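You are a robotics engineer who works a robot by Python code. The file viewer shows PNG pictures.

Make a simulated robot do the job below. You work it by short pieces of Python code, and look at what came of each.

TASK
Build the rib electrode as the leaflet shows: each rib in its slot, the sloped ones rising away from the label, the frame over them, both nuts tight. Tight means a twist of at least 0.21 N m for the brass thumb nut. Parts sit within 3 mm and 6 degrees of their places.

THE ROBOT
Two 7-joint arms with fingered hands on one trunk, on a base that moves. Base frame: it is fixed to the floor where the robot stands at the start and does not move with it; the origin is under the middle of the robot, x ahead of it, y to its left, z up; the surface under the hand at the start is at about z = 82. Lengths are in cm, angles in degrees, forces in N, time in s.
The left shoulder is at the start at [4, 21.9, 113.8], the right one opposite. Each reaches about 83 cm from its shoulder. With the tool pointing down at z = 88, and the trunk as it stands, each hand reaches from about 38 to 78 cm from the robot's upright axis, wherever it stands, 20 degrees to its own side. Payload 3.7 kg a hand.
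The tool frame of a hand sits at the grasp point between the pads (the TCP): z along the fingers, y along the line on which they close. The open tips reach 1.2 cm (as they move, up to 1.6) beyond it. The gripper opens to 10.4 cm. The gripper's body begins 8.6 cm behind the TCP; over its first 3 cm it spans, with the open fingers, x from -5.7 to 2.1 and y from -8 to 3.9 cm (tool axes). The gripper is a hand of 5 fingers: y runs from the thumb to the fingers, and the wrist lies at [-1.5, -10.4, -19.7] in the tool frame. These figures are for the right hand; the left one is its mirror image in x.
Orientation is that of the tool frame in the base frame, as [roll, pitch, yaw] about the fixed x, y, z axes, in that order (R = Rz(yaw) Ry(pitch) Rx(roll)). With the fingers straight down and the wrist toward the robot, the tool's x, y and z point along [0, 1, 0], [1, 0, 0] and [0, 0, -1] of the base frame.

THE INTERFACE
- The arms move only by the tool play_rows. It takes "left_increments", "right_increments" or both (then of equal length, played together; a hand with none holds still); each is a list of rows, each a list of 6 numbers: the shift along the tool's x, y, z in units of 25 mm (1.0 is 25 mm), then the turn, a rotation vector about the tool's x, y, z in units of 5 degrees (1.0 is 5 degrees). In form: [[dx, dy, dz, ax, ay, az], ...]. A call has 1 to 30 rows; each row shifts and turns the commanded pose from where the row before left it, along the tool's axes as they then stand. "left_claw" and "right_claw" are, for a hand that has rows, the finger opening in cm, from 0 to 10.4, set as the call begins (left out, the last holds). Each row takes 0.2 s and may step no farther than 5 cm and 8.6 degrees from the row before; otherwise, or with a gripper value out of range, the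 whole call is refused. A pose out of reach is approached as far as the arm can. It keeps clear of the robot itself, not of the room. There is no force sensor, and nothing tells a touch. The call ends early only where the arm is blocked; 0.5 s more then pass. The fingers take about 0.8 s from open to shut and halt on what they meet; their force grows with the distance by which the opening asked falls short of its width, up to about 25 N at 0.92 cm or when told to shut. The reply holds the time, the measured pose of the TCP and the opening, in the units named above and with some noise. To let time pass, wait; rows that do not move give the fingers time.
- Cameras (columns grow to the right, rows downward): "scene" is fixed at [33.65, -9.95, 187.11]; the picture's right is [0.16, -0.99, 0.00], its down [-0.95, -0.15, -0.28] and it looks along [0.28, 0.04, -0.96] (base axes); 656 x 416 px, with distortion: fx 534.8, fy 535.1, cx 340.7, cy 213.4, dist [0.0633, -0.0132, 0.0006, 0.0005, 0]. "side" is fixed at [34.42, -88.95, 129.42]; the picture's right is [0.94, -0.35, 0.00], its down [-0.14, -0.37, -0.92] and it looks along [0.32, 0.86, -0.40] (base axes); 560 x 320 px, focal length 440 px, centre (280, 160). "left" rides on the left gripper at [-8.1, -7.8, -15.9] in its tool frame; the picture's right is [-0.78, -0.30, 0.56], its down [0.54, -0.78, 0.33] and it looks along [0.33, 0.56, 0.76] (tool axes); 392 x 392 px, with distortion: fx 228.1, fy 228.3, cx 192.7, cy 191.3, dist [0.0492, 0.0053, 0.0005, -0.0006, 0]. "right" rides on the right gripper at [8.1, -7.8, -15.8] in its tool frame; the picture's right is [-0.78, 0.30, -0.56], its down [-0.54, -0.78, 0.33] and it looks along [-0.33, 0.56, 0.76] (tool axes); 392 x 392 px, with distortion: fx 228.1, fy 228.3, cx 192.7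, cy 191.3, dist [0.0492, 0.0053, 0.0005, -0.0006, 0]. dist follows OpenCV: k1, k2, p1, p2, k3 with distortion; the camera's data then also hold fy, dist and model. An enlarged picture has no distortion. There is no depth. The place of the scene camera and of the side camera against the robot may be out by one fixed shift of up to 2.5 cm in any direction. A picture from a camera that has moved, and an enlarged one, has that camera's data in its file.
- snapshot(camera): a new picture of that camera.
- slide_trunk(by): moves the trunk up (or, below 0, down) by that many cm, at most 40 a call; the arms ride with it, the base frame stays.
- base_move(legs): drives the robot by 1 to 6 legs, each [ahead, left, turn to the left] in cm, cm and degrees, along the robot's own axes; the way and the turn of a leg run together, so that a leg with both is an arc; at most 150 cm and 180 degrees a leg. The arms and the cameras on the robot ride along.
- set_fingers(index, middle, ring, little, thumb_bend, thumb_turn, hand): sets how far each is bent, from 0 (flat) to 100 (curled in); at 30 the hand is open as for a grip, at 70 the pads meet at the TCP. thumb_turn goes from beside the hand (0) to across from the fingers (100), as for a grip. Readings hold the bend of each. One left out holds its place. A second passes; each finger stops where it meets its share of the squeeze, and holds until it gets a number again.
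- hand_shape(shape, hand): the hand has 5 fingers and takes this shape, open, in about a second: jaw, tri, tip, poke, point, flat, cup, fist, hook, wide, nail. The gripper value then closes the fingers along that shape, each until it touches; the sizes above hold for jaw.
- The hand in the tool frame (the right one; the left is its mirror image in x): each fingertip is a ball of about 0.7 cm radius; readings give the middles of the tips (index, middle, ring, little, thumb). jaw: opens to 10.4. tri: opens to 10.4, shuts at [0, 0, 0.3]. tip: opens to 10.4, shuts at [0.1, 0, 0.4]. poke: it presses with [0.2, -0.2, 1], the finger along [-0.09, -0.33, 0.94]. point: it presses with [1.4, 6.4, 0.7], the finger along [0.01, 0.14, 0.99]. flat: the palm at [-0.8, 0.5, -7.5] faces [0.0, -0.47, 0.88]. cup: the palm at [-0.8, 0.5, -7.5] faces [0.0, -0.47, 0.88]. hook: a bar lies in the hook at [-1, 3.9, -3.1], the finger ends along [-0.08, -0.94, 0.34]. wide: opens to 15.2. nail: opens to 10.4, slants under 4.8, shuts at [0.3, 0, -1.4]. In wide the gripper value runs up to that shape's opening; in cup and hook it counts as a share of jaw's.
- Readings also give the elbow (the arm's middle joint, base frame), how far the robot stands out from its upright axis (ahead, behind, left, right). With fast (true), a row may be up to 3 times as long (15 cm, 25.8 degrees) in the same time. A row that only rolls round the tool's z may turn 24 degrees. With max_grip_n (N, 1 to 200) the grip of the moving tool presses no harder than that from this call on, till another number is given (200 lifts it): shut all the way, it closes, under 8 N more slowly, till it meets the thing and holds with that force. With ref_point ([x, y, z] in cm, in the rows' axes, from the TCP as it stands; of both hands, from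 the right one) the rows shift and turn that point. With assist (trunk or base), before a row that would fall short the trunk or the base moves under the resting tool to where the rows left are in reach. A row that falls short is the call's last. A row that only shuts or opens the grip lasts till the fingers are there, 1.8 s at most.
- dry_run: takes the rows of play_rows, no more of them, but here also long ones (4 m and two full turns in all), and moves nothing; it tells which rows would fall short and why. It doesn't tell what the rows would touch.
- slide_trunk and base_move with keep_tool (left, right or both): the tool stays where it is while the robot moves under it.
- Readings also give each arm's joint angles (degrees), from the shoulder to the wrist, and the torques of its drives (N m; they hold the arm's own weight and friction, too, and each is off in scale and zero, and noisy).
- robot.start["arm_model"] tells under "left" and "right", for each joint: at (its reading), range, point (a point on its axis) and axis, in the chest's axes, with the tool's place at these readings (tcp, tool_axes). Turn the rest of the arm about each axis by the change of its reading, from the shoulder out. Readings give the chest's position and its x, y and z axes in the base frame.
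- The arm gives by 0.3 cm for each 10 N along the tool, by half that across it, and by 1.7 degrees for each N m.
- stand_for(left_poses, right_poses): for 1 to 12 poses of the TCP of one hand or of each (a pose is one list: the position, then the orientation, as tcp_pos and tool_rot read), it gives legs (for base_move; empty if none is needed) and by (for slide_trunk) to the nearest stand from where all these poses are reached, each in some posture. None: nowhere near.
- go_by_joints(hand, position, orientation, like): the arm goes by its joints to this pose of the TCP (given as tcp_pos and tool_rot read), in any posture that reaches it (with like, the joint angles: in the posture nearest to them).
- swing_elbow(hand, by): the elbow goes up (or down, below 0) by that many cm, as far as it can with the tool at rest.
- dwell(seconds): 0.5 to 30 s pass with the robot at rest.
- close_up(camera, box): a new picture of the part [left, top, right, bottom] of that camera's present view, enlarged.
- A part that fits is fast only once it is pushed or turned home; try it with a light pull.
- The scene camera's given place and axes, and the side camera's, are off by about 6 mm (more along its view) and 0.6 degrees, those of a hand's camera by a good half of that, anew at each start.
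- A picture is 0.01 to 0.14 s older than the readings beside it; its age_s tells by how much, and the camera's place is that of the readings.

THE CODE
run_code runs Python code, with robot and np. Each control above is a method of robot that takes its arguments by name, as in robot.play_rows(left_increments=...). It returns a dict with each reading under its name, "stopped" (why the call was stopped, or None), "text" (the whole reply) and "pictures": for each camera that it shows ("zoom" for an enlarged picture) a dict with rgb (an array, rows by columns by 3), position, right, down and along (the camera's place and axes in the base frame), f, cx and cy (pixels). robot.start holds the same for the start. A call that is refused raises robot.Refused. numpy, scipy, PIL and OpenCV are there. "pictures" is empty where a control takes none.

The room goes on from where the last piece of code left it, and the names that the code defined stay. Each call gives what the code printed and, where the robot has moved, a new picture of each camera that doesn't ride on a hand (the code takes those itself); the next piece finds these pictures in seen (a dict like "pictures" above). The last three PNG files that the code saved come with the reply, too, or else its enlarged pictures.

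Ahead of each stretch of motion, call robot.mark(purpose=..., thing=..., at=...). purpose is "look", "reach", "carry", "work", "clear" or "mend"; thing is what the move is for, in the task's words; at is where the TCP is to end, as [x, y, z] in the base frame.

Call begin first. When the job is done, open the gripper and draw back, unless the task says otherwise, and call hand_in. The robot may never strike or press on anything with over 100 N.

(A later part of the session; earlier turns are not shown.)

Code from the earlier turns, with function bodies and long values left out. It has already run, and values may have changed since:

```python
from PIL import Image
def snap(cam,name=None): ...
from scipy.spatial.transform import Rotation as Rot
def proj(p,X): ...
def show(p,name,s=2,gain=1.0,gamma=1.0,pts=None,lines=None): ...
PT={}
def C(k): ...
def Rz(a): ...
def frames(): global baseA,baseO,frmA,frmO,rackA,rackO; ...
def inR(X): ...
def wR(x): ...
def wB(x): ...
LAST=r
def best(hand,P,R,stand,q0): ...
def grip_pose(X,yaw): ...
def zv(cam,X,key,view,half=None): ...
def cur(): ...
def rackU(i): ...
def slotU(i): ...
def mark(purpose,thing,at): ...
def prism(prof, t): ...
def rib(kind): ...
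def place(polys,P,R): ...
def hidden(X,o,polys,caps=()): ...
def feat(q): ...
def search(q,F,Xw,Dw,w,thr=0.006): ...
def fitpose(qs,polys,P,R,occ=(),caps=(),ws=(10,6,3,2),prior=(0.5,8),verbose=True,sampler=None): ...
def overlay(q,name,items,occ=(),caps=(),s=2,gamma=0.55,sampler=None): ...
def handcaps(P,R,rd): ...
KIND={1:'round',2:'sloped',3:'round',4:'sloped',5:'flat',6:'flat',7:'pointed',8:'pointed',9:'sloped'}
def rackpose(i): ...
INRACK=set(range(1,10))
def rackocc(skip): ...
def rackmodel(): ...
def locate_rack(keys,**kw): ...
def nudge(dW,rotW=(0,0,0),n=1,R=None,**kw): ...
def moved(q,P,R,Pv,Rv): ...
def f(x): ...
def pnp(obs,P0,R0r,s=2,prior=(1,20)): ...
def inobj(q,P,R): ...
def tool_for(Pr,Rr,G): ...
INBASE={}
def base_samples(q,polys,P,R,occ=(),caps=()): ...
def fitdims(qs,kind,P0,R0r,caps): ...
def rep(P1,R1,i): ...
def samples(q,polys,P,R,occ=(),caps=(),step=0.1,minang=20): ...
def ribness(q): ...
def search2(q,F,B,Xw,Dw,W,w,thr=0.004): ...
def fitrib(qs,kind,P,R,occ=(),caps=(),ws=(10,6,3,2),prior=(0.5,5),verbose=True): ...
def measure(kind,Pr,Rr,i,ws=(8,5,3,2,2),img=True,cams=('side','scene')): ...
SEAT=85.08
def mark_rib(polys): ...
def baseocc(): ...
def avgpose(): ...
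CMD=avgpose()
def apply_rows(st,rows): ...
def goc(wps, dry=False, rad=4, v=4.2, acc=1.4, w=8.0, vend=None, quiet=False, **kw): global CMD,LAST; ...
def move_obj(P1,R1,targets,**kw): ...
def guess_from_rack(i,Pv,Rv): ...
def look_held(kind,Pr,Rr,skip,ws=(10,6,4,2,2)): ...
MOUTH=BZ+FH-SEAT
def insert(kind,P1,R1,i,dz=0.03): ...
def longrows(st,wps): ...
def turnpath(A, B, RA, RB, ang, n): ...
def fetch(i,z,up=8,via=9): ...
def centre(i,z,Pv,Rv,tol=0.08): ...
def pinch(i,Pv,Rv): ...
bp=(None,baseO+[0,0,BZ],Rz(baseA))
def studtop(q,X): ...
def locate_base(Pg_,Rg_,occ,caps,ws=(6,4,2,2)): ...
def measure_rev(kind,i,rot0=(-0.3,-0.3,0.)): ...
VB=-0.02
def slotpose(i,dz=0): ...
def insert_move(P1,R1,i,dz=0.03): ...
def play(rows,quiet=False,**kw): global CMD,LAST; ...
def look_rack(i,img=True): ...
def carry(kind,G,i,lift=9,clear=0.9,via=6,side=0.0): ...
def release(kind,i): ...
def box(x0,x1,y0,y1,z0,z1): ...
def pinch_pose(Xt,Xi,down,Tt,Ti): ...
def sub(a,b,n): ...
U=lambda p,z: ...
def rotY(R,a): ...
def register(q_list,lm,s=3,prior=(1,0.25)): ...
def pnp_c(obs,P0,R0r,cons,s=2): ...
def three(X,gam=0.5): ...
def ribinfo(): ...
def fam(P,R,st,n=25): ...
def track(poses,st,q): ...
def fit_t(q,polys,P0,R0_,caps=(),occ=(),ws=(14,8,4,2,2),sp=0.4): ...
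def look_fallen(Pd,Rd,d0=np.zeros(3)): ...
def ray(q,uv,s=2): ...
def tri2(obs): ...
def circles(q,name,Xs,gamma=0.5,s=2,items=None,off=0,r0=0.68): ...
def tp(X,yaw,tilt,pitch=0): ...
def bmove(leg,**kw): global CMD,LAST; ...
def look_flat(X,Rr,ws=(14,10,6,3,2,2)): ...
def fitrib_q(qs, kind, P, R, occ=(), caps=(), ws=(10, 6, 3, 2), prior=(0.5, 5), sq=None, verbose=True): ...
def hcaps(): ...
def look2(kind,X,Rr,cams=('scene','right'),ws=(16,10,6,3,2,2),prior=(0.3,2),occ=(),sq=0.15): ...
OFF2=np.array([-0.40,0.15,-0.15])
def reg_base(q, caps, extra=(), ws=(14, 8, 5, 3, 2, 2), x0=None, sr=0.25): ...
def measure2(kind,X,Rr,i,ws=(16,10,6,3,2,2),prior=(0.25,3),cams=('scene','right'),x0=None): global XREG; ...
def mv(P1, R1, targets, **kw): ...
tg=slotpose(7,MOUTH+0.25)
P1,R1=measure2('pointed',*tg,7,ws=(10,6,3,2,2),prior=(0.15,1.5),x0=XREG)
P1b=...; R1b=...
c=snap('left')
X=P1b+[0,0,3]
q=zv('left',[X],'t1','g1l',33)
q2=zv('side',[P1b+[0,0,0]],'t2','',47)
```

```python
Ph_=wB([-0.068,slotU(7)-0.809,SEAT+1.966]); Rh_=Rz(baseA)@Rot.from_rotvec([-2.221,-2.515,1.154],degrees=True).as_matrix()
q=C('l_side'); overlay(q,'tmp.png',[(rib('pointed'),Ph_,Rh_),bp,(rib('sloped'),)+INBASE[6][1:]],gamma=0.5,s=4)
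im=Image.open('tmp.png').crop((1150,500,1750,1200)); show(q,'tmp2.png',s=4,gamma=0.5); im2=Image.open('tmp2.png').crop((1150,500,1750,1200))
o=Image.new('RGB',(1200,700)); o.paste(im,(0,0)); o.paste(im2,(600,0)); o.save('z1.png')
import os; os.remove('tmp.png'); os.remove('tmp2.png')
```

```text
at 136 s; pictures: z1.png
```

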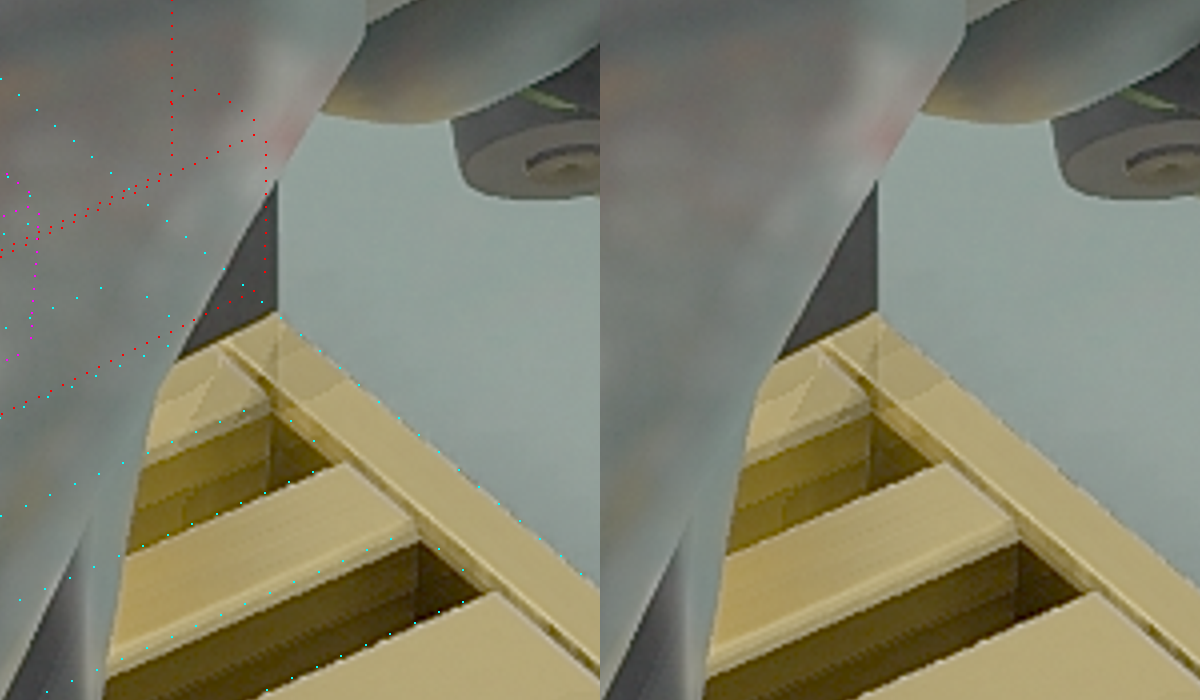

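```python
g0=wB([0.06,slotU(7)-0.2,SEAT+1.17])
P1,R1=measure2('pointed',g0,Rz(baseA)@Rot.from_rotvec([-5,0.3,-1.5],degrees=True).as_matrix(),7,ws=(5,3,2,2),prior=((0.15,0.15,0.01),1.5),x0=XREG)
q=zv('scene',[P1+[0,0,1.0]],'t1','bx',32); overlay(q,'z1.png',[(rib('pointed'),P1,R1),bp],occ=baseocc()[1:],gamma=0.5)
```

```text
reg [ 0.117  0.211 -0.152 -0.04  -0.03  -0.024] med 0.43 sd [0.033 0.031 0.075 0.173 0.211 0.207]
fit n [103, 50] med|r| 0.31 inl 0.82 d [-0.019 -0.009  0.     0.431  0.129  0.472 -0.014 -0.     0.002  0.   ] sd [0.041 0.028 0.01  0.406 0.597 0.9  ]
rib vs seat (v,u,z) [ 0.041 -0.208  1.171] rot [-4.566  0.444 -1.035] | foot bottom vs slot mouth [ 0.03  -0.307  0.045]
at 136 s; pictures: z2.png, z3.png, z1.png
```

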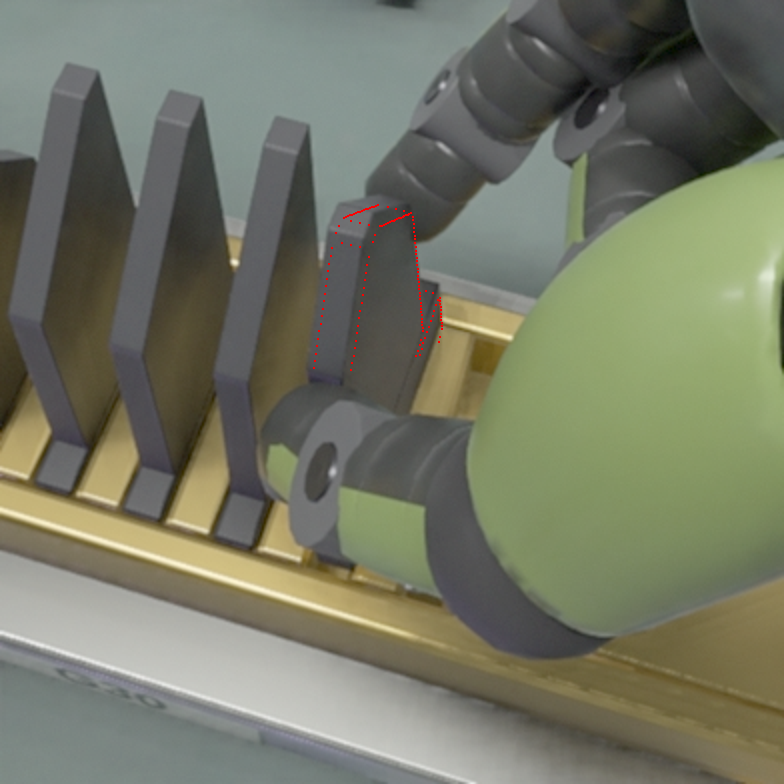

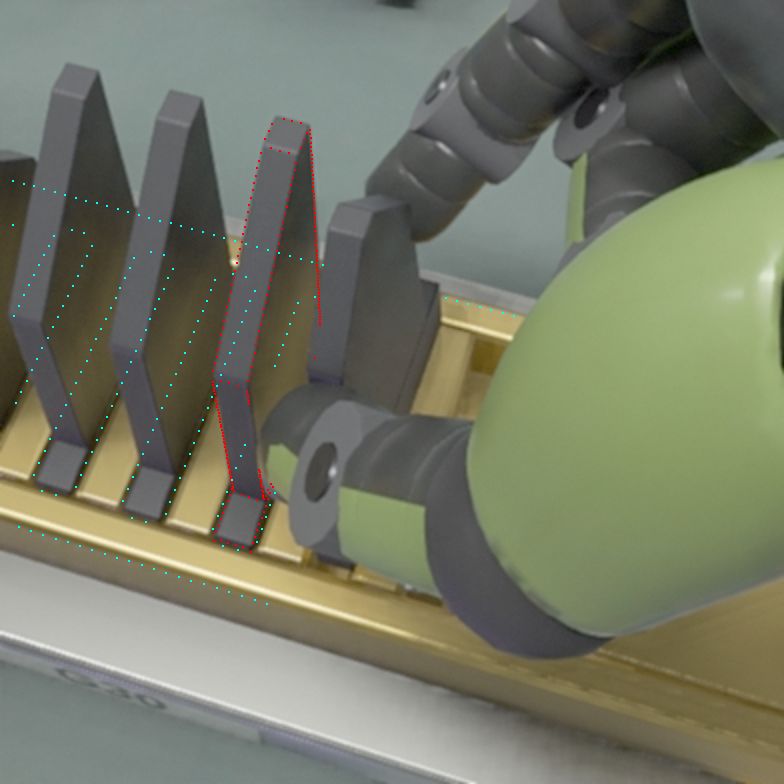

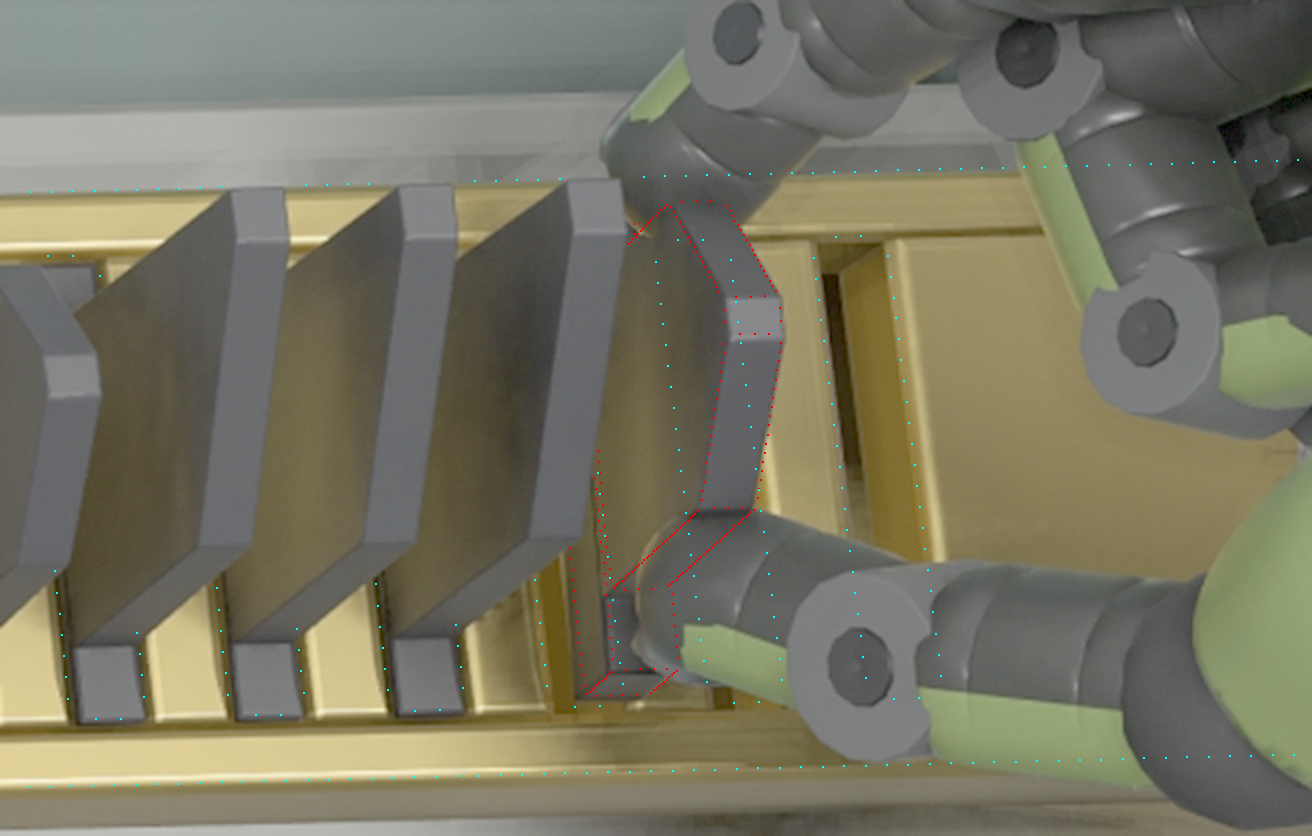

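```python
tg=slotpose(7,1.17+0.3)
mid=(P1+[0,0,0.3]+Rz(baseA)@[0,0.04,0],R1)
r=mv(P1,R1,[mid,tg],v=.4,acc=.3,w=2.5,rad=0.1)
P1,R1=measure2('pointed',tg[0]+[0,0,0.08],tg[1],7,ws=(8,5,3,2,2),prior=((0.15,0.15,0.03),1.5),x0=XREG)
q=zv('scene',[P1+[0,0,1.0]],'t1','bx',32); overlay(q,'z1.png',[(rib('pointed'),P1,R1),bp],occ=baseocc()[1:],gamma=0.5)
```

```text
t 137.3 stopped None | pos [61.58, -38.68, 89.76] rot [176.9, -38.7, 102.6] w 2.45 tip [60.0, 100.0, 100.0, 100.0, 61.0, 100.0]
 tips [0.16, 1.96, 0.39] [0.04, -1.95, 0.32] mid [-0.89, -0.36, -5.87] q [70.1, 88.3, -105.7, 125.8, -133.4, 9.5, -106.6] elbow [36.55, -73.47, 118.24]
 tau [5.52, 2.91, 5.39, 1.61, -0.14, -0.92, -0.02] base [20.97, -21.81, 9.7] chest [21.06, -21.6, 119.8]
4 rows; cam-cmd [-0.432  0.238 -0.023] read-cmd [-0.425  0.09  -0.253] [-0.421 -0.051 -0.369]
reg [ 0.1    0.158 -0.026 -0.038 -0.011 -0.04 ] med 0.32 sd [0.03  0.034 0.071 0.178 0.209 0.213]
fit n [120, 112] med|r| 0.4 inl 0.74 d [-0.028  0.13   0.002  2.631  0.023  0.478 -0.012  0.002  0.001  0.001] sd [0.031 0.025 0.026 0.373 0.535 0.716]
rib vs seat (v,u,z) [-0.048  0.13   1.552] rot [2.631 0.023 0.478] | foot bottom vs slot mouth [-0.048  0.187  0.423]
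at 137 s; pictures: scene, side, z2.png, z3.png, z1.png
```

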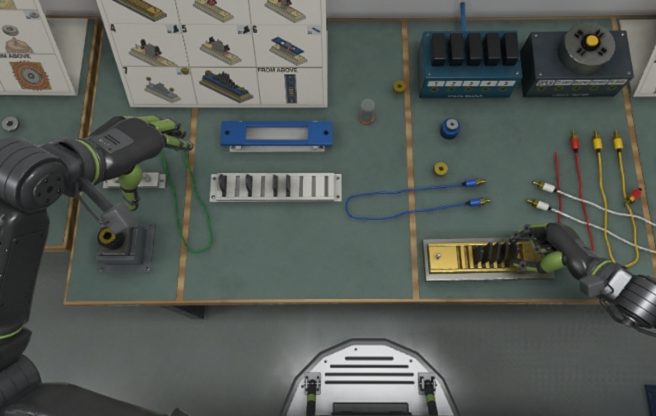

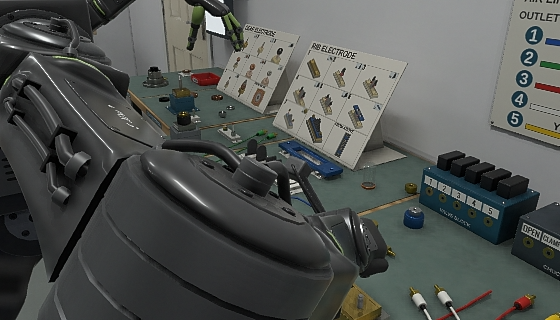

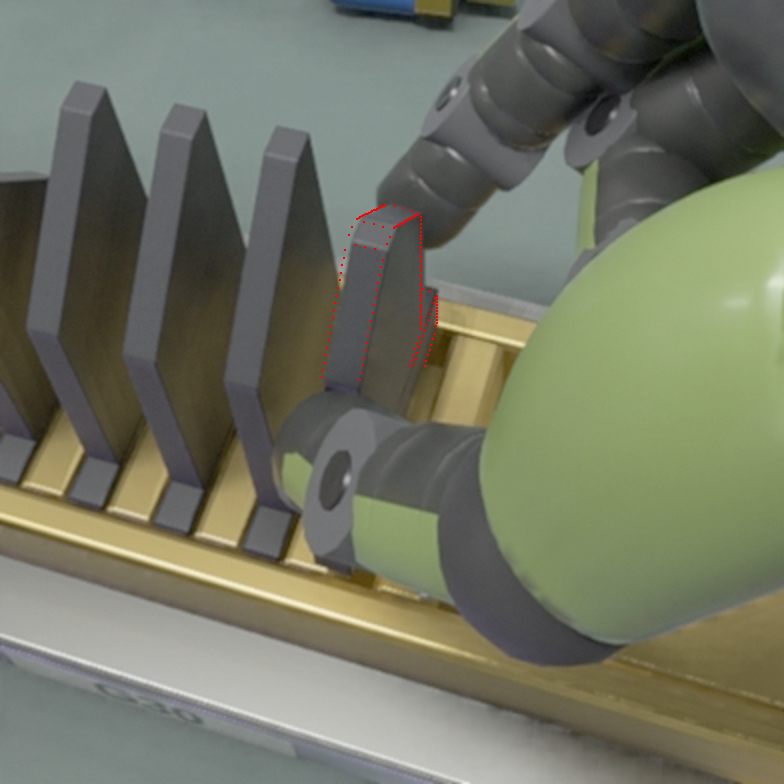

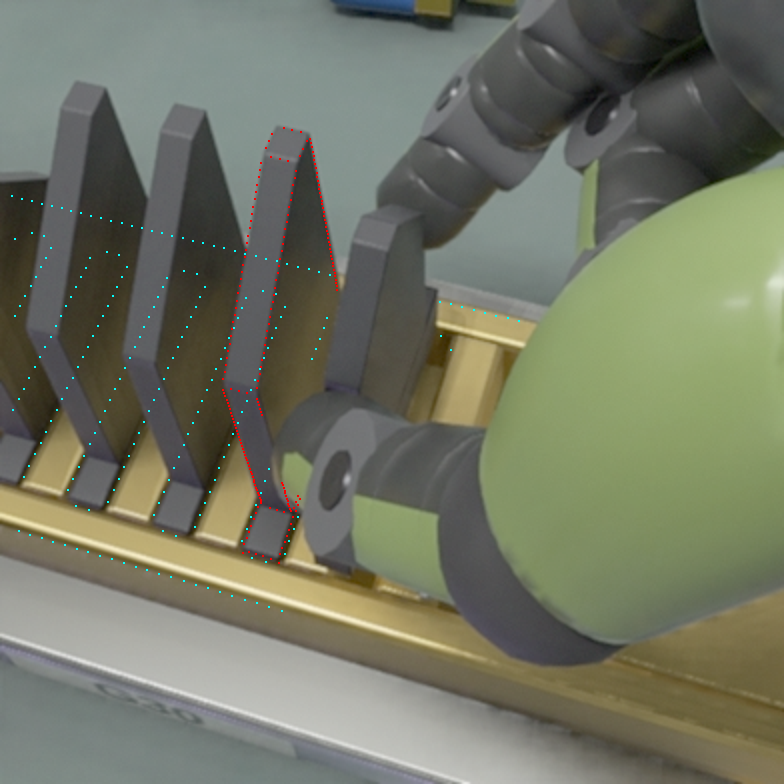

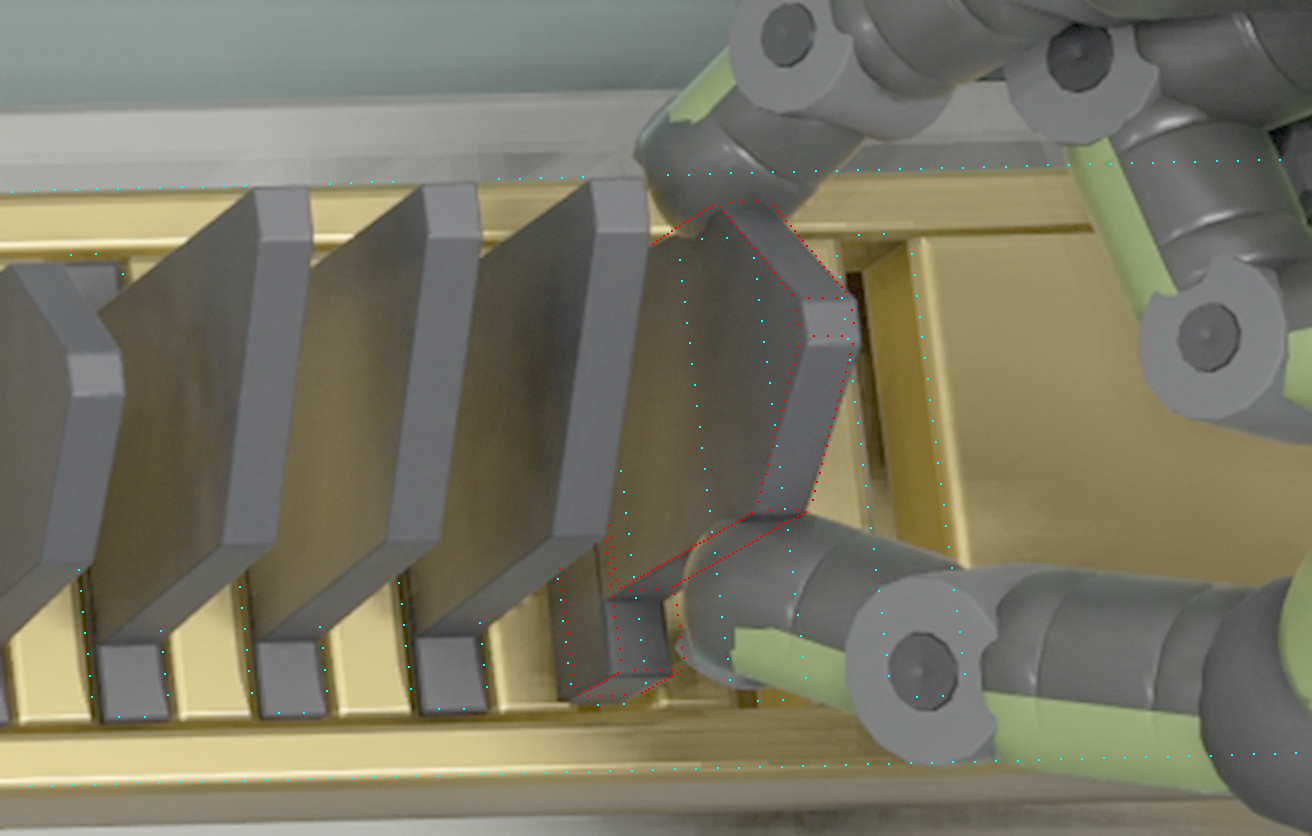

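```python
P,R,caps,big=hcaps()
def fine(P1,R1,zsd=0.03,ws=(8,5,3,3)):
    q=zv('scene',[P1+[0,0,1.0]],'t1','bx',32); qr=zv('right',[P1+[0,0,0.8]],'l_right','bx',62)
    P,R,caps,big=hcaps(); qr,x=reg_base(qr,caps,extra=place([box(-2.3,2.3,-0.5,0.5,-1.4,0.1),box(-1.6,1.6,-0.45,0.45,0,5.3)],P1,R1),x0=XREG); qr['cam']='right'
    P2,R2,dh=fitrib_q([q,qr],'pointed',P1,R1,occ=baseocc(),caps=caps,ws=ws,prior=((0.15,0.15,zsd),1.5),sq=0.04); rep(P2,R2,7)
    overlay(q,'z1.png',[(rib('pointed'),P2,R2),bp],occ=baseocc()[1:],gamma=0.5); overlay(qr,'z2.png',[(rib('pointed'),P2+dh,R2)],occ=baseocc(),caps=caps,gamma=0.5)
    return P2,R2
P1,R1=fine(wB([-0.06,slotU(7)+0.17,SEAT+1.5]),Rz(baseA)@Rot.from_rotvec([3.2,0,0.3],degrees=True).as_matrix(),ws=(5,3,3))
tg=(wB([VB,slotU(7),P1[2]-0.05]),Rz(baseA))
r=mv(P1,R1,[tg],v=.4,acc=.3,w=2.5)
P1,R1=fine(*tg)
```

```text
reg [ 0.093  0.153 -0.007 -0.008 -0.012 -0.044] med 0.38 sd [0.029 0.033 0.07  0.178 0.207 0.211]
fit n [127, 115] med|r| 0.53 inl 0.71 d [-0.03  -0.004  0.012  0.236  0.404 -0.793  0.031  0.043  0.013  0.028] sd [0.02  0.025 0.028 0.306 0.323 0.584]
rib vs seat (v,u,z) [-0.09   0.165  1.511] rot [ 3.435  0.426 -0.482] | foot bottom vs slot mouth [-0.099  0.239  0.384]
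t 138.1 stopped None | pos [61.63, -38.63, 89.71] rot [176.7, -35.3, 103.8] w 2.45 tip [60.0, 100.0, 100.0, 100.0, 61.0, 100.0]
 tips [0.16, 1.96, 0.39] [0.04, -1.95, 0.32] mid [-0.89, -0.36, -5.87] q [70.6, 87.9, -104.8, 127.0, -135.1, 13.4, -106.7] elbow [36.8, -73.31, 118.63]
 tau [5.35, 2.83, 5.51, 1.59, -0.14, -0.85, -0.04] base [20.97, -21.81, 9.7] chest [21.07, -21.59, 119.8]
3 rows; cam-cmd [-0.41   0.151 -0.06 ] read-cmd [-0.418  0.096 -0.291] [-0.406  0.088  0.22 ]
reg [ 0.115  0.061 -0.044 -0.056 -0.032 -0.011] med 0.47 sd [0.033 0.034 0.077 0.182 0.212 0.213]
fit n [120, 132] med|r| 0.5 inl 0.7 d [ 0.008  0.011  0.009  0.105 -0.077  0.163  0.004  0.039  0.009  0.024] sd [0.02  0.022 0.028 0.259 0.332 0.479]
rib vs seat (v,u,z) [-0.012  0.011  1.47 ] rot [ 0.105 -0.077  0.163] | foot bottom vs slot mouth [-0.01   0.013  0.34 ]
at 138 s; pictures: scene, side, z1.png, z2.png
```

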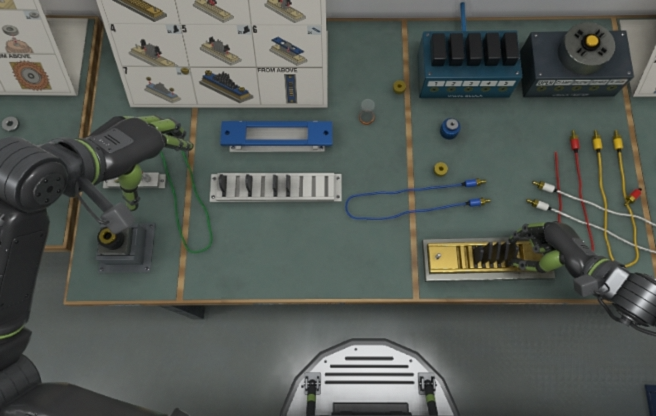

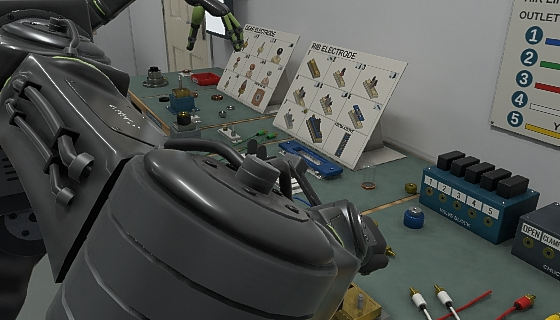

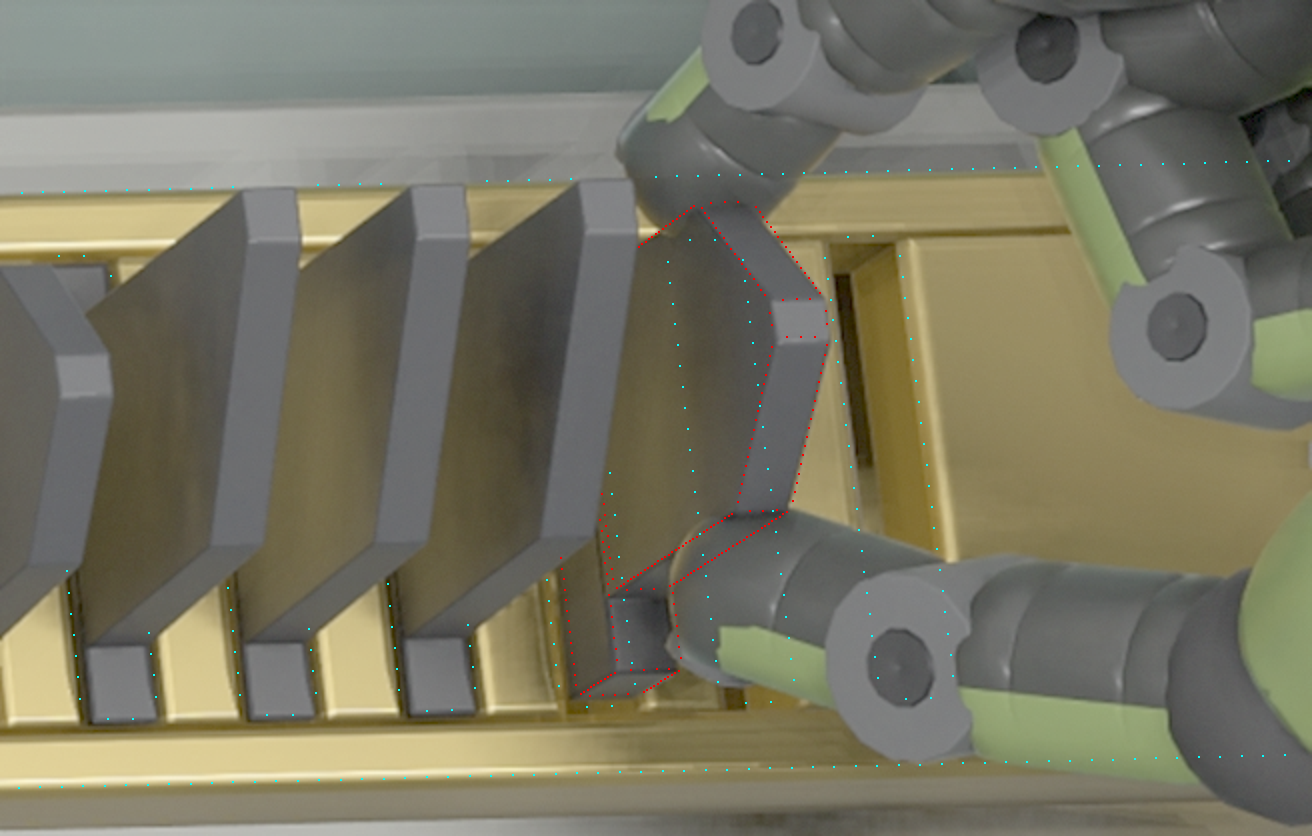

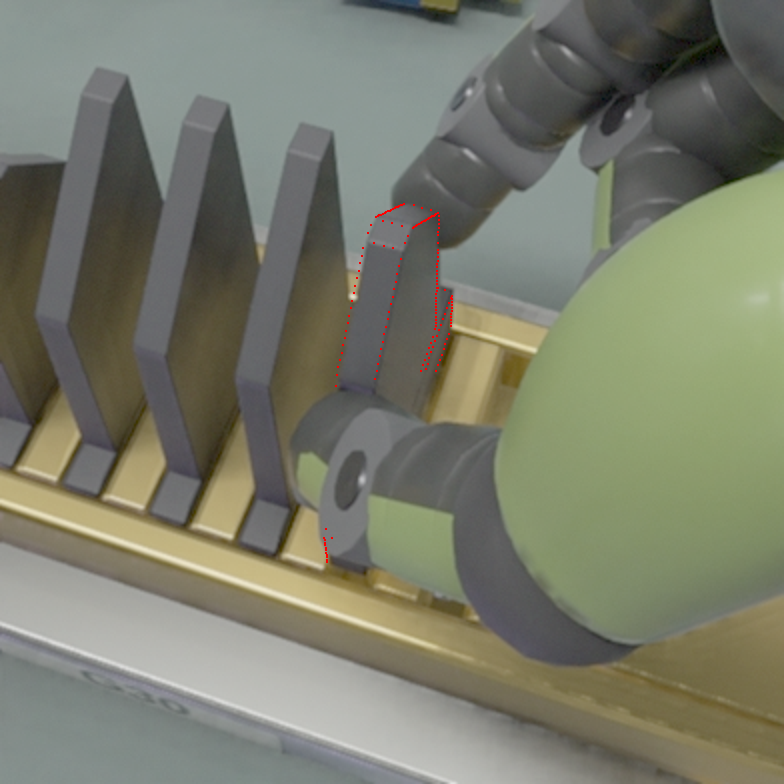

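```python
r=goc([(CMD[0]+Rz(baseA)@[0.01,-0.02,-1.38],CMD[1])],v=0.4,acc=0.2)
P1,R1=fine(*slotpose(7,0.06),zsd=0.1)
q2=zv('side',[wB([0,-7,87])],'t2','',47); show(q2,'z3.png',gamma=0.6)
```

```text
t 139.6 stopped None | pos [61.55, -38.58, 88.42] rot [176.8, -35.3, 103.6] w 2.44 tip [60.0, 100.0, 100.0, 100.0, 61.0, 100.0]
 tips [0.16, 1.96, 0.39] [0.04, -1.95, 0.32] mid [-0.89, -0.36, -5.87] q [67.7, 86.5, -104.5, 125.5, -143.2, 11.9, -99.6] elbow [37.22, -73.11, 117.91]
 tau [6.38, 3.1, 5.28, 1.81, -0.06, -0.77, -0.1] base [20.97, -21.81, 9.7] chest [21.06, -21.59, 119.8]
5 rows; cam-cmd [-0.513  0.259  0.003] read-cmd [-0.512  0.164 -0.201] [-0.425  0.168  0.078]
reg [ 0.059  0.119  0.013 -0.048 -0.013 -0.057] med 0.37 sd [0.029 0.029 0.064 0.171 0.211 0.207]
fit n [76, 89] med|r| 0.46 inl 0.75 d [-0.002  0.025  0.051  0.02  -0.325  0.656 -0.006  0.033  0.002  0.018] sd [0.042 0.043 0.06  0.507 0.553 0.763]
rib vs seat (v,u,z) [-0.022  0.025  0.111] rot [ 0.02  -0.325  0.656] | foot bottom vs slot mouth [-0.015  0.026 -1.019]
at 140 s; pictures: scene, side, z1.png, z2.png, z3.png
```

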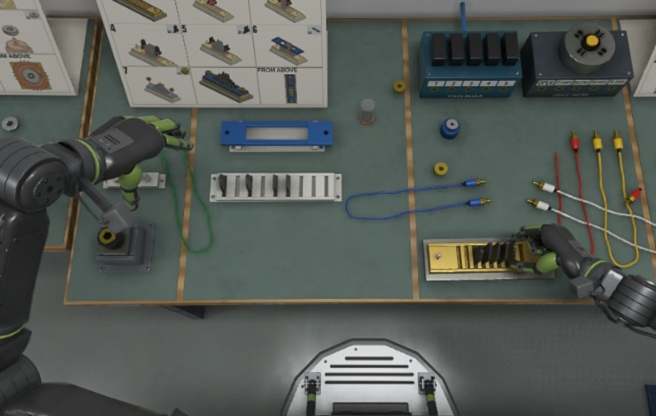

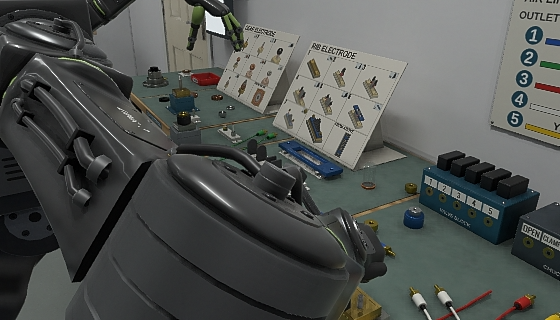

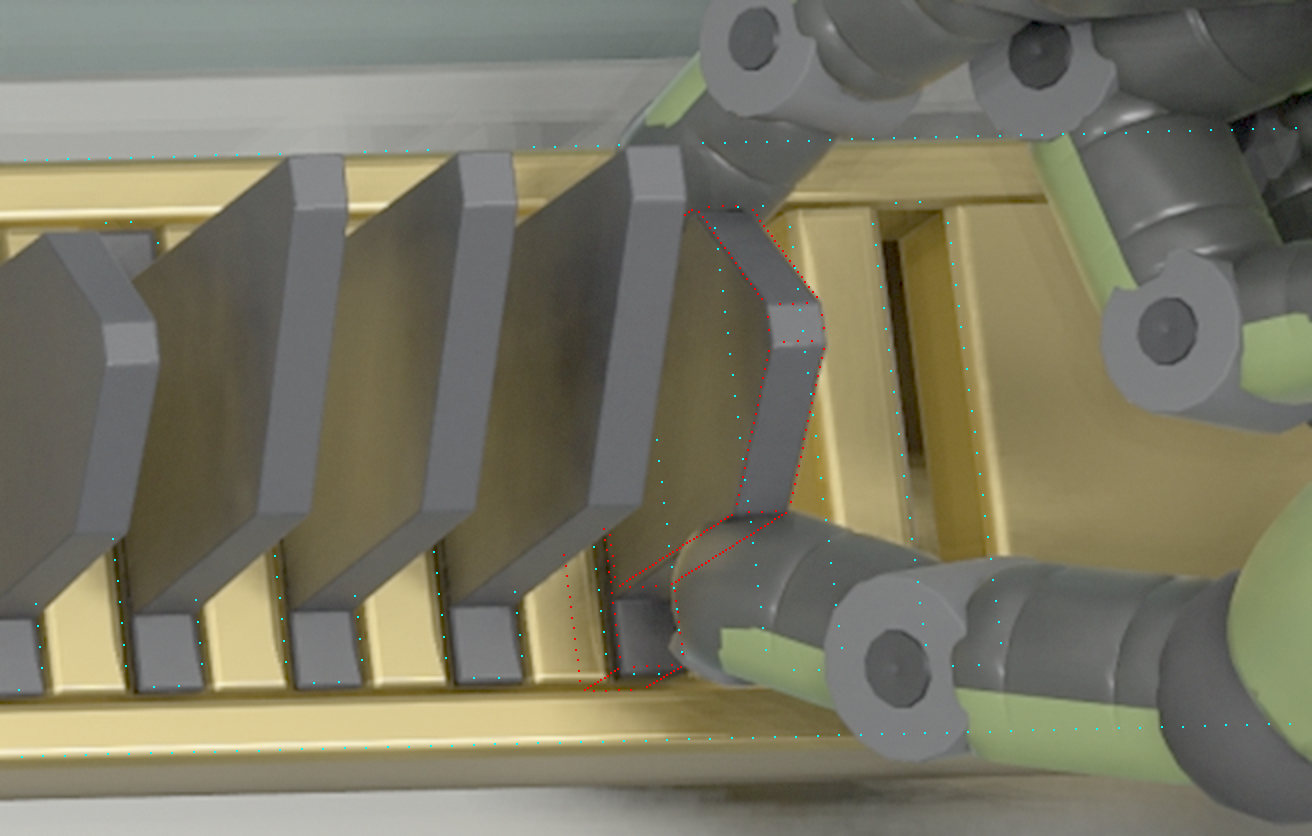

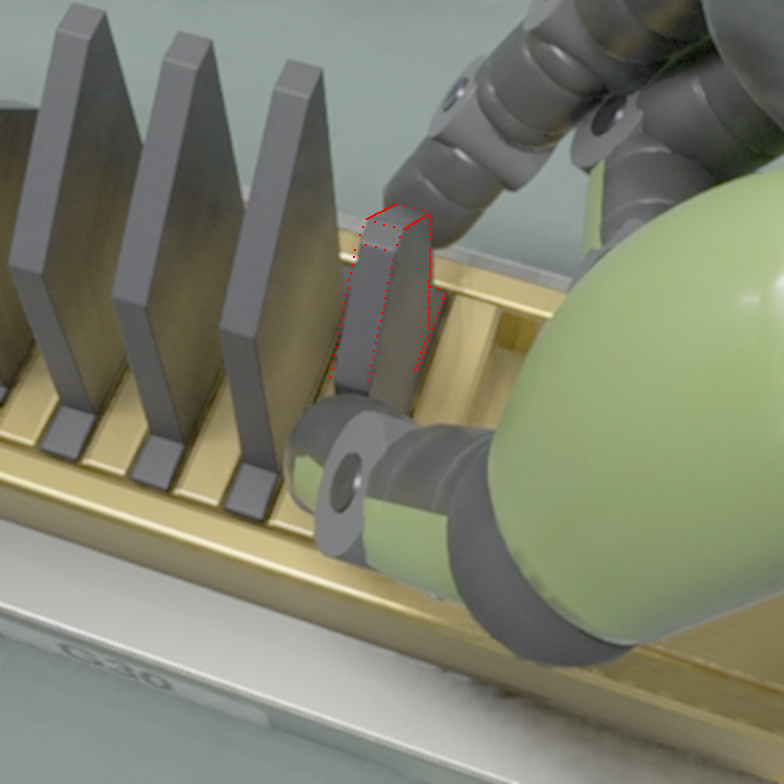

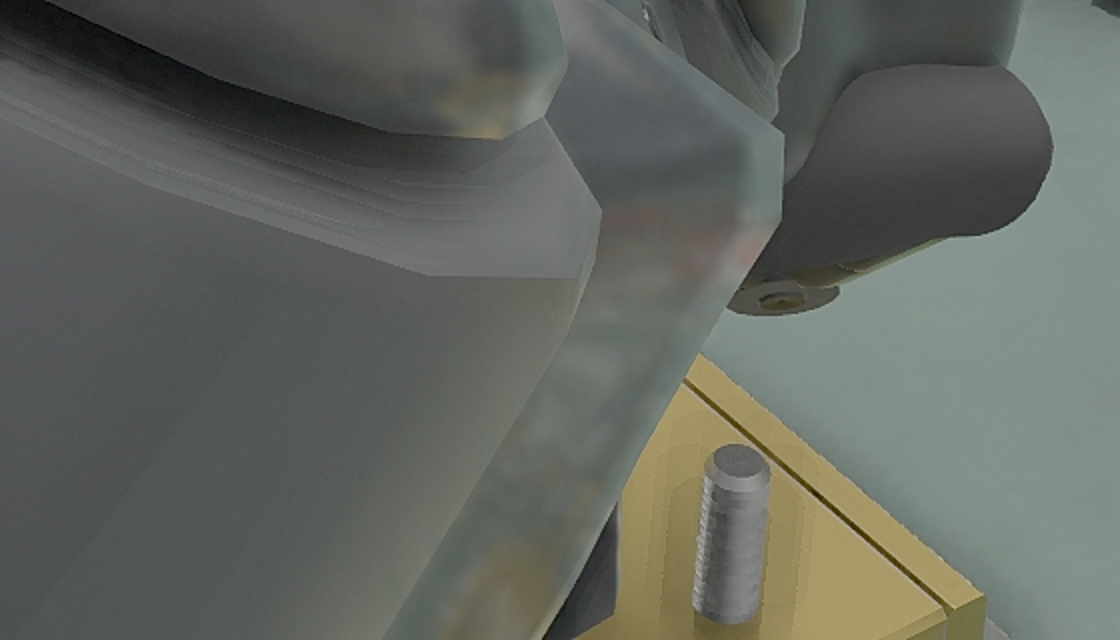

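```python
b0=np.array(LAST['robot x, y, heading'])
qn=np.array([80,30,-104,70,-121,70,-80.]); qb=np.array([60,95,-85,115,-120,30,-140.]); qv=np.array([80,30,-100,70,-110,105,60.])
tests=[('rack1',tp(wR([0,rackU(1),85.1]),rackA,0),qn),('rack1up',tp(wR([0,rackU(1),94]),rackA,0),qn),('s9',tp(wB([0,slotU(9),86.4]),baseA,0),qb),('s8up',tp(wB([0,slotU(8),95]),baseA,0),qb),
 ('s1rev',tp(wB([0,slotU(1),86.4]),baseA-180,0),qv),('s2revup',tp(wB([0,slotU(2),96]),baseA-180,0),qv),('frame',tp(np.r_[frmO[:2],83.6],rackA,0),qn),('nutF',tp(np.array(PT['nutF']),10,0),qn),('nutF30',tp(np.array(PT['nutF']),30,0),qn),
 ('stR',tp(wB([0,-10.26,87]),-10,0),qb),('stRrev',tp(wB([0,-10.26,87]),-170,0),qv),('stL',tp(wB([0,10.26,87]),10,0),qb),('stLrev',tp(wB([0,10.26,87]),-170,0),qv)]
for dx,dy in [(-1,24),(3,18),(4,14),(5,18),(1,18)]:
    d=Rz(9.7)@[dx,dy,0]; s_=(b0[0]+d[0],b0[1]+d[1],9.7,119.7); o=[]
    for nm,ps,q0_ in tests:
        qq,e,m,j=best('right',*ps,s_,q0_); o.append('%s:%s%d(j%d)'%(nm,'' if e<0.05 else 'ERR%.1f '%e,round(m),j))
    print((dx,dy),' '.join(o))
```

```text
(-1, 24) rack1:23(j2) rack1up:25(j2) s9:16(j7) s8up:6(j7) s1rev:19(j6) s2revup:10(j6) frame:30(j2) nutF:ERR2.0 0(j7) nutF30:ERR5.2 0(j7) stR:39(j4) stRrev:14(j6) stL:14(j4) stLrev:20(j6)
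(3, 18) rack1:15(j2) rack1up:16(j2) s9:22(j4) s8up:15(j4) s1rev:22(j6) s2revup:14(j6) frame:25(j2) nutF:21(j7) nutF30:ERR2.1 0(j7) stR:23(j4) stRrev:15(j6) stL:2(j4) stLrev:24(j6)
(4, 14) rack1:8(j2) rack1up:9(j2) s9:15(j4) s8up:8(j4) s1rev:25(j6) s2revup:17(j6) frame:19(j2) nutF:32(j7) nutF30:ERR1.0 0(j7) stR:15(j4) stRrev:16(j6) stL:ERR0.7 0(j4) stLrev:26(j6)
(5, 18) rack1:15(j2) rack1up:16(j2) s9:20(j4) s8up:12(j4) s1rev:23(j6) s2revup:14(j6) frame:27(j2) nutF:31(j7) nutF30:ERR1.2 0(j7) stR:20(j4) stRrev:15(j6) stL:ERR0.5 0(j4) stLrev:25(j6)
(1, 18) rack1:14(j2) rack1up:15(j2) s9:25(j4) s8up:18(j4) s1rev:22(j6) s2revup:14(j6) frame:23(j2) nutF:1(j7) nutF30:ERR3.1 0(j7) stR:26(j4) stRrev:15(j6) stL:5(j4) stLrev:24(j6)
at 140 s; pictures: none, as the robot has not moved
```

```python
PINCH=np.array([0.1,0.12,0.85]); YAWOFF=0.0
mark('clear','pointed rib',CMD[0]+[0,0,7])
r=play([[0]*6],right_claw=4.2); INBASE[7]=('pointed',)+slotpose(7)
Pg,Rg=grip_pose(wR([0,rackU(3),85.15]),rackA); dB=Rz(9.7)@[3.5,18.5,0]
up=(CMD[0]+[0.15,-0.7,9],CMD[1]); H=(Pg-OFF2+[0,0,7]-dB,Rg)
wps=[up,(up[0]+(H[0]-up[0])*0.45+[0,0,3],up[1]@Rot.from_rotvec(Rot.from_matrix(up[1].T@H[1]).as_rotvec()*0.55).as_matrix()),H]
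rows=goc(wps,dry=True,rad=[2.5,8])
mark('reach','round rib',Pg)
r=goc(wps,rad=[2.5,8],acc=1.2)
q=zv('side',[wB([0,0,87])],'t2','',47); overlay(q,'z1.png',[(rib('pointed'),)+slotpose(7)],occ=baseocc()[:1])
if not r['stopped']: r=bmove([3.5,18.5,0])
```

```text
t 141.1 stopped None | pos [61.57, -38.58, 88.43] rot [176.8, -35.4, 103.6] w 4.13 tip [54.0, 93.0, 96.0, 96.0, 54.0, 100.0]
 tips [0.08, 2.76, 0.42] [0.01, -2.88, 0.27] mid [-0.87, -0.44, -4.72] q [67.7, 86.5, -104.5, 125.5, -143.3, 11.9, -99.6] elbow [37.22, -73.11, 117.91]
 tau [5.77, 3.03, 5.26, 1.67, -0.14, -0.83, -0.05] base [20.98, -21.81, 9.7] chest [21.07, -21.59, 119.8]
13 every row is in reach
right fingertips at the last pose, as now bent (base frame): [[69.9, -4.5, 92.5], [66.9, -5.9, 97.6], [66.9, -7.5, 98.5], [67.0, -8.6, 99.1], [64.3, -5.4, 92.6]]
t 144.8 stopped None | pos [67.15, -4.98, 92.95] rot [-179.7, 0.2, 99.9] w 4.13 tip [54.0, 93.0, 95.0, 96.0, 54.0, 100.0]
 tips [0.08, 2.76, 0.42] [0.01, -2.88, 0.27] mid [-0.87, -0.44, -4.72] q [85.1, 3.8, -98.2, 92.8, -132.5, 83.3, -85.3] elbow [59.74, -37.16, 117.34]
 tau [14.94, -0.8, 6.41, 0.04, -0.65, 0.03, -0.05] base [20.97, -21.81, 9.7] chest [21.14, -21.3, 120.08]
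14 rows; cam-cmd [-0.628  0.211 -0.198] read-cmd [-0.381  0.138 -0.2  ] [-0.248  0.261  0.06 ]
t 147.1 stopped None | pos [67.43, 14.12, 92.79] rot [-179.7, 0.3, 99.9] w 4.13 tip [54.0, 93.0, 95.0, 96.0, 54.0, 100.0]
 tips [0.08, 2.76, 0.42] [0.01, -2.88, 0.27] mid [-0.87, -0.44, -4.72] q [85.1, 3.9, -98.2, 92.9, -132.5, 83.3, -85.3] elbow [60.34, -18.27, 117.29]
 tau [14.85, -0.69, 6.23, 0.08, -0.78, -0.06, 0.01] base [21.17, -2.66, 9.8] chest [21.42, -2.31, 120.08]
read-cmd [-0.271  0.007 -0.36 ] [-0.347  0.244 -0.041]
at 147 s; pictures: scene, side, z1.png
```

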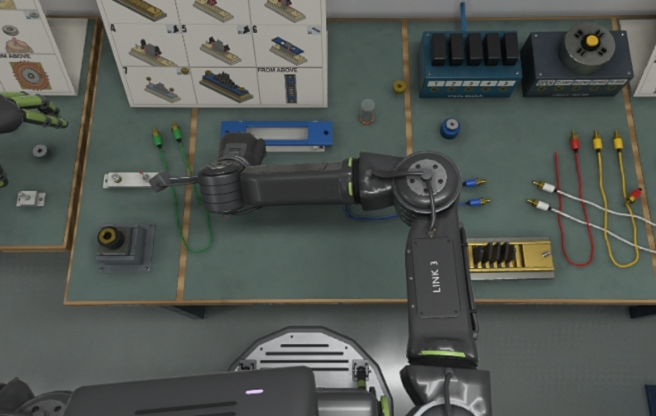

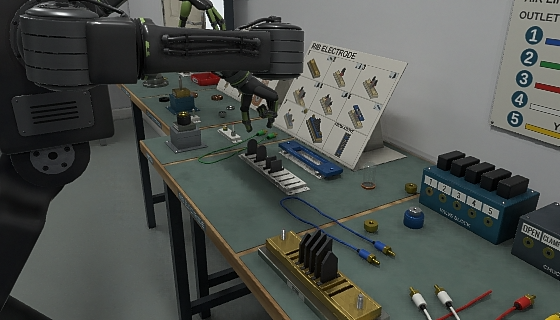

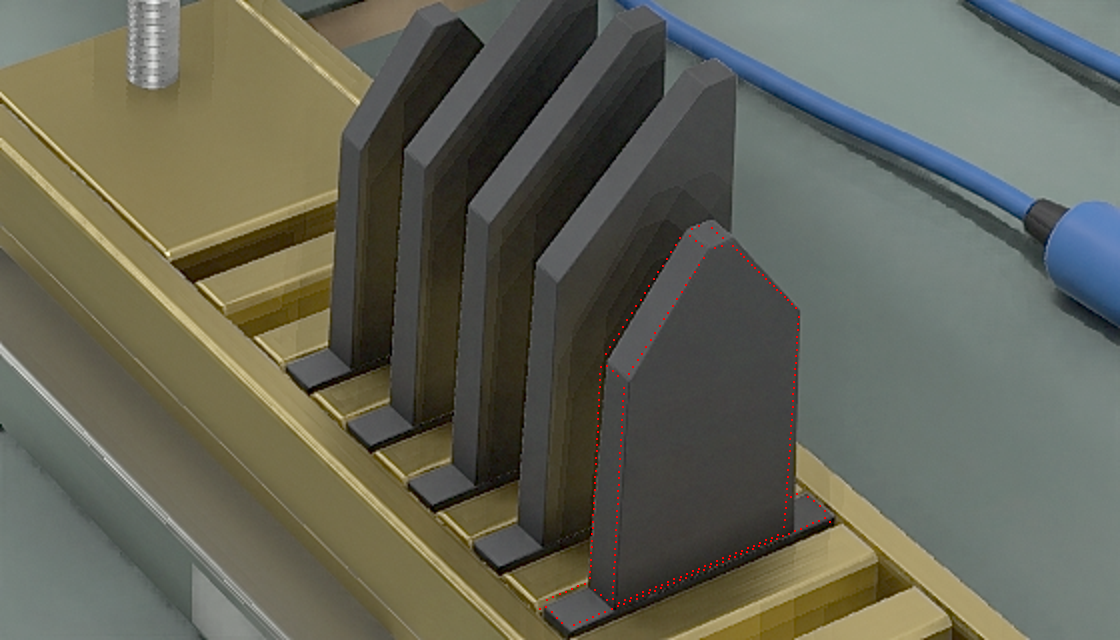

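```python
def look_rack(i,img=True):
    P,R,caps,big=hcaps(); X=wR([0,rackU(i),85])
    zv('right',[X],'g_r','gx',55); zv('right',[X],'g_r2','gx',120); O=rackO+[0,0,85]
    occ=place([box(-2.9,2.9,-12,12,81,82.95)],rackO,Rz(rackA))
    Pf,Rf=fitpose([C('g_r'),C('g_r2')],rackmodel(),O,Rz(rackA),occ=occ,caps=caps,prior=((0.2,0.2,0.06),0.05),ws=(16,12,8,4,2,2))
    D=Rz(rackA)@Rf.T; Pv,Rv=D@(P-Pf)+O,D@R
    print('vis-cmd',Pv-CMD[0],Rot.from_matrix(Rv@CMD[1].T).as_rotvec(degrees=True),'pinch in rack',inR(Pv+Rv@PINCH)-[0,rackU(i),0])
    overlay(C('g_r'),'z1.png',[(rackmodel(),Pf,Rf)],caps=caps,occ=occ)
    return Pv,Rv
print(INRACK,KIND)
Pv,Rv=look_rack(3)
```

```text
{1, 3, 5, 6} {1: 'round', 2: 'sloped', 3: 'round', 4: 'sloped', 5: 'flat', 6: 'flat', 7: 'pointed', 8: 'pointed', 9: 'sloped'}
fit n [319, 430] med|r| 0.43 inl 0.73 d [ 0.026  0.146 -0.244  2.73   4.771  1.208] sd [0.02  0.012 0.036 0.145 0.406 0.159]
vis-cmd [-0.926  0.16  -0.35 ] [-2.187 -5.012 -1.277] pinch in rack [-0.538  0.48  91.959]
at 147 s; pictures: z1.png
```

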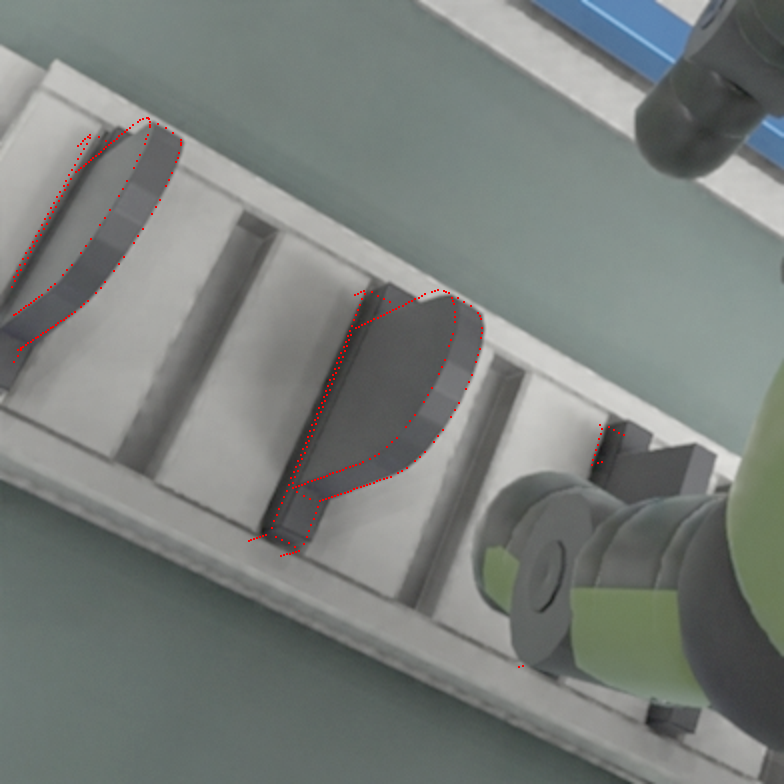

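```python
def look_rack(i,img=True,d0=(0,0,0)):
    P,R,caps,big=hcaps(); X=wR([0,rackU(i),85])
    q1=zv('right',[X],'g_r','gx',55); q2=zv('right',[X],'g_r2','gx',110); O=rackO+[0,0,85]
    occ=place([box(-2.9,2.9,-12,12,81,82.95)],rackO,Rz(rackA))
    Pf,Rf,_=fitrib_q([q1,q2],rackmodel(),O+d0,Rz(rackA),occ=occ,caps=caps,prior=((0.25,0.25,0.1),0.1),ws=(16,12,8,4,2,2),sq=0.001)
    D=Rz(rackA)@Rf.T; Pv,Rv=D@(P-Pf)+O,D@R
    print('vis-cmd',Pv-CMD[0],'cam-cmd',P-CMD[0],Rot.from_matrix(Rv@CMD[1].T).as_rotvec(degrees=True),'pinch in rack',inR(Pv+Rv@PINCH)-[0,rackU(i),0])
    overlay(q1,'z1.png',[(rackmodel(),Pf,Rf)],caps=caps,occ=occ)
    return Pv,Rv
Pv,Rv=look_rack(3)
s=zv('side',[wR([0,rackU(3),88.5])],'t2','',47); t=np.array(LAST['right_fingertips'])
circles(s,'z2.png',[Pv+Rv@(t[k]+[0.03,0.03,0.42]) for k in (0,4)],items=[(rib('round'),)+rackpose(3)])
```

```text
fit n [361, 392] med|r| 0.31 inl 0.89 d [ 0.072 -0.021 -0.069 -0.015 -0.003  0.001 -0.106  0.    -0.    -0.   ] sd [0.027 0.015 0.058 0.094 0.099 0.094]
vis-cmd [-0.392  0.026 -0.227] cam-cmd [-0.319  0.019 -0.297] [-0.302  0.159 -0.053] pinch in rack [-0.107  0.3   92.072]
z2.png [655. 141.] 31
z2.png [425. 178.] 32
at 147 s; pictures: z1.png, z2.png
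```

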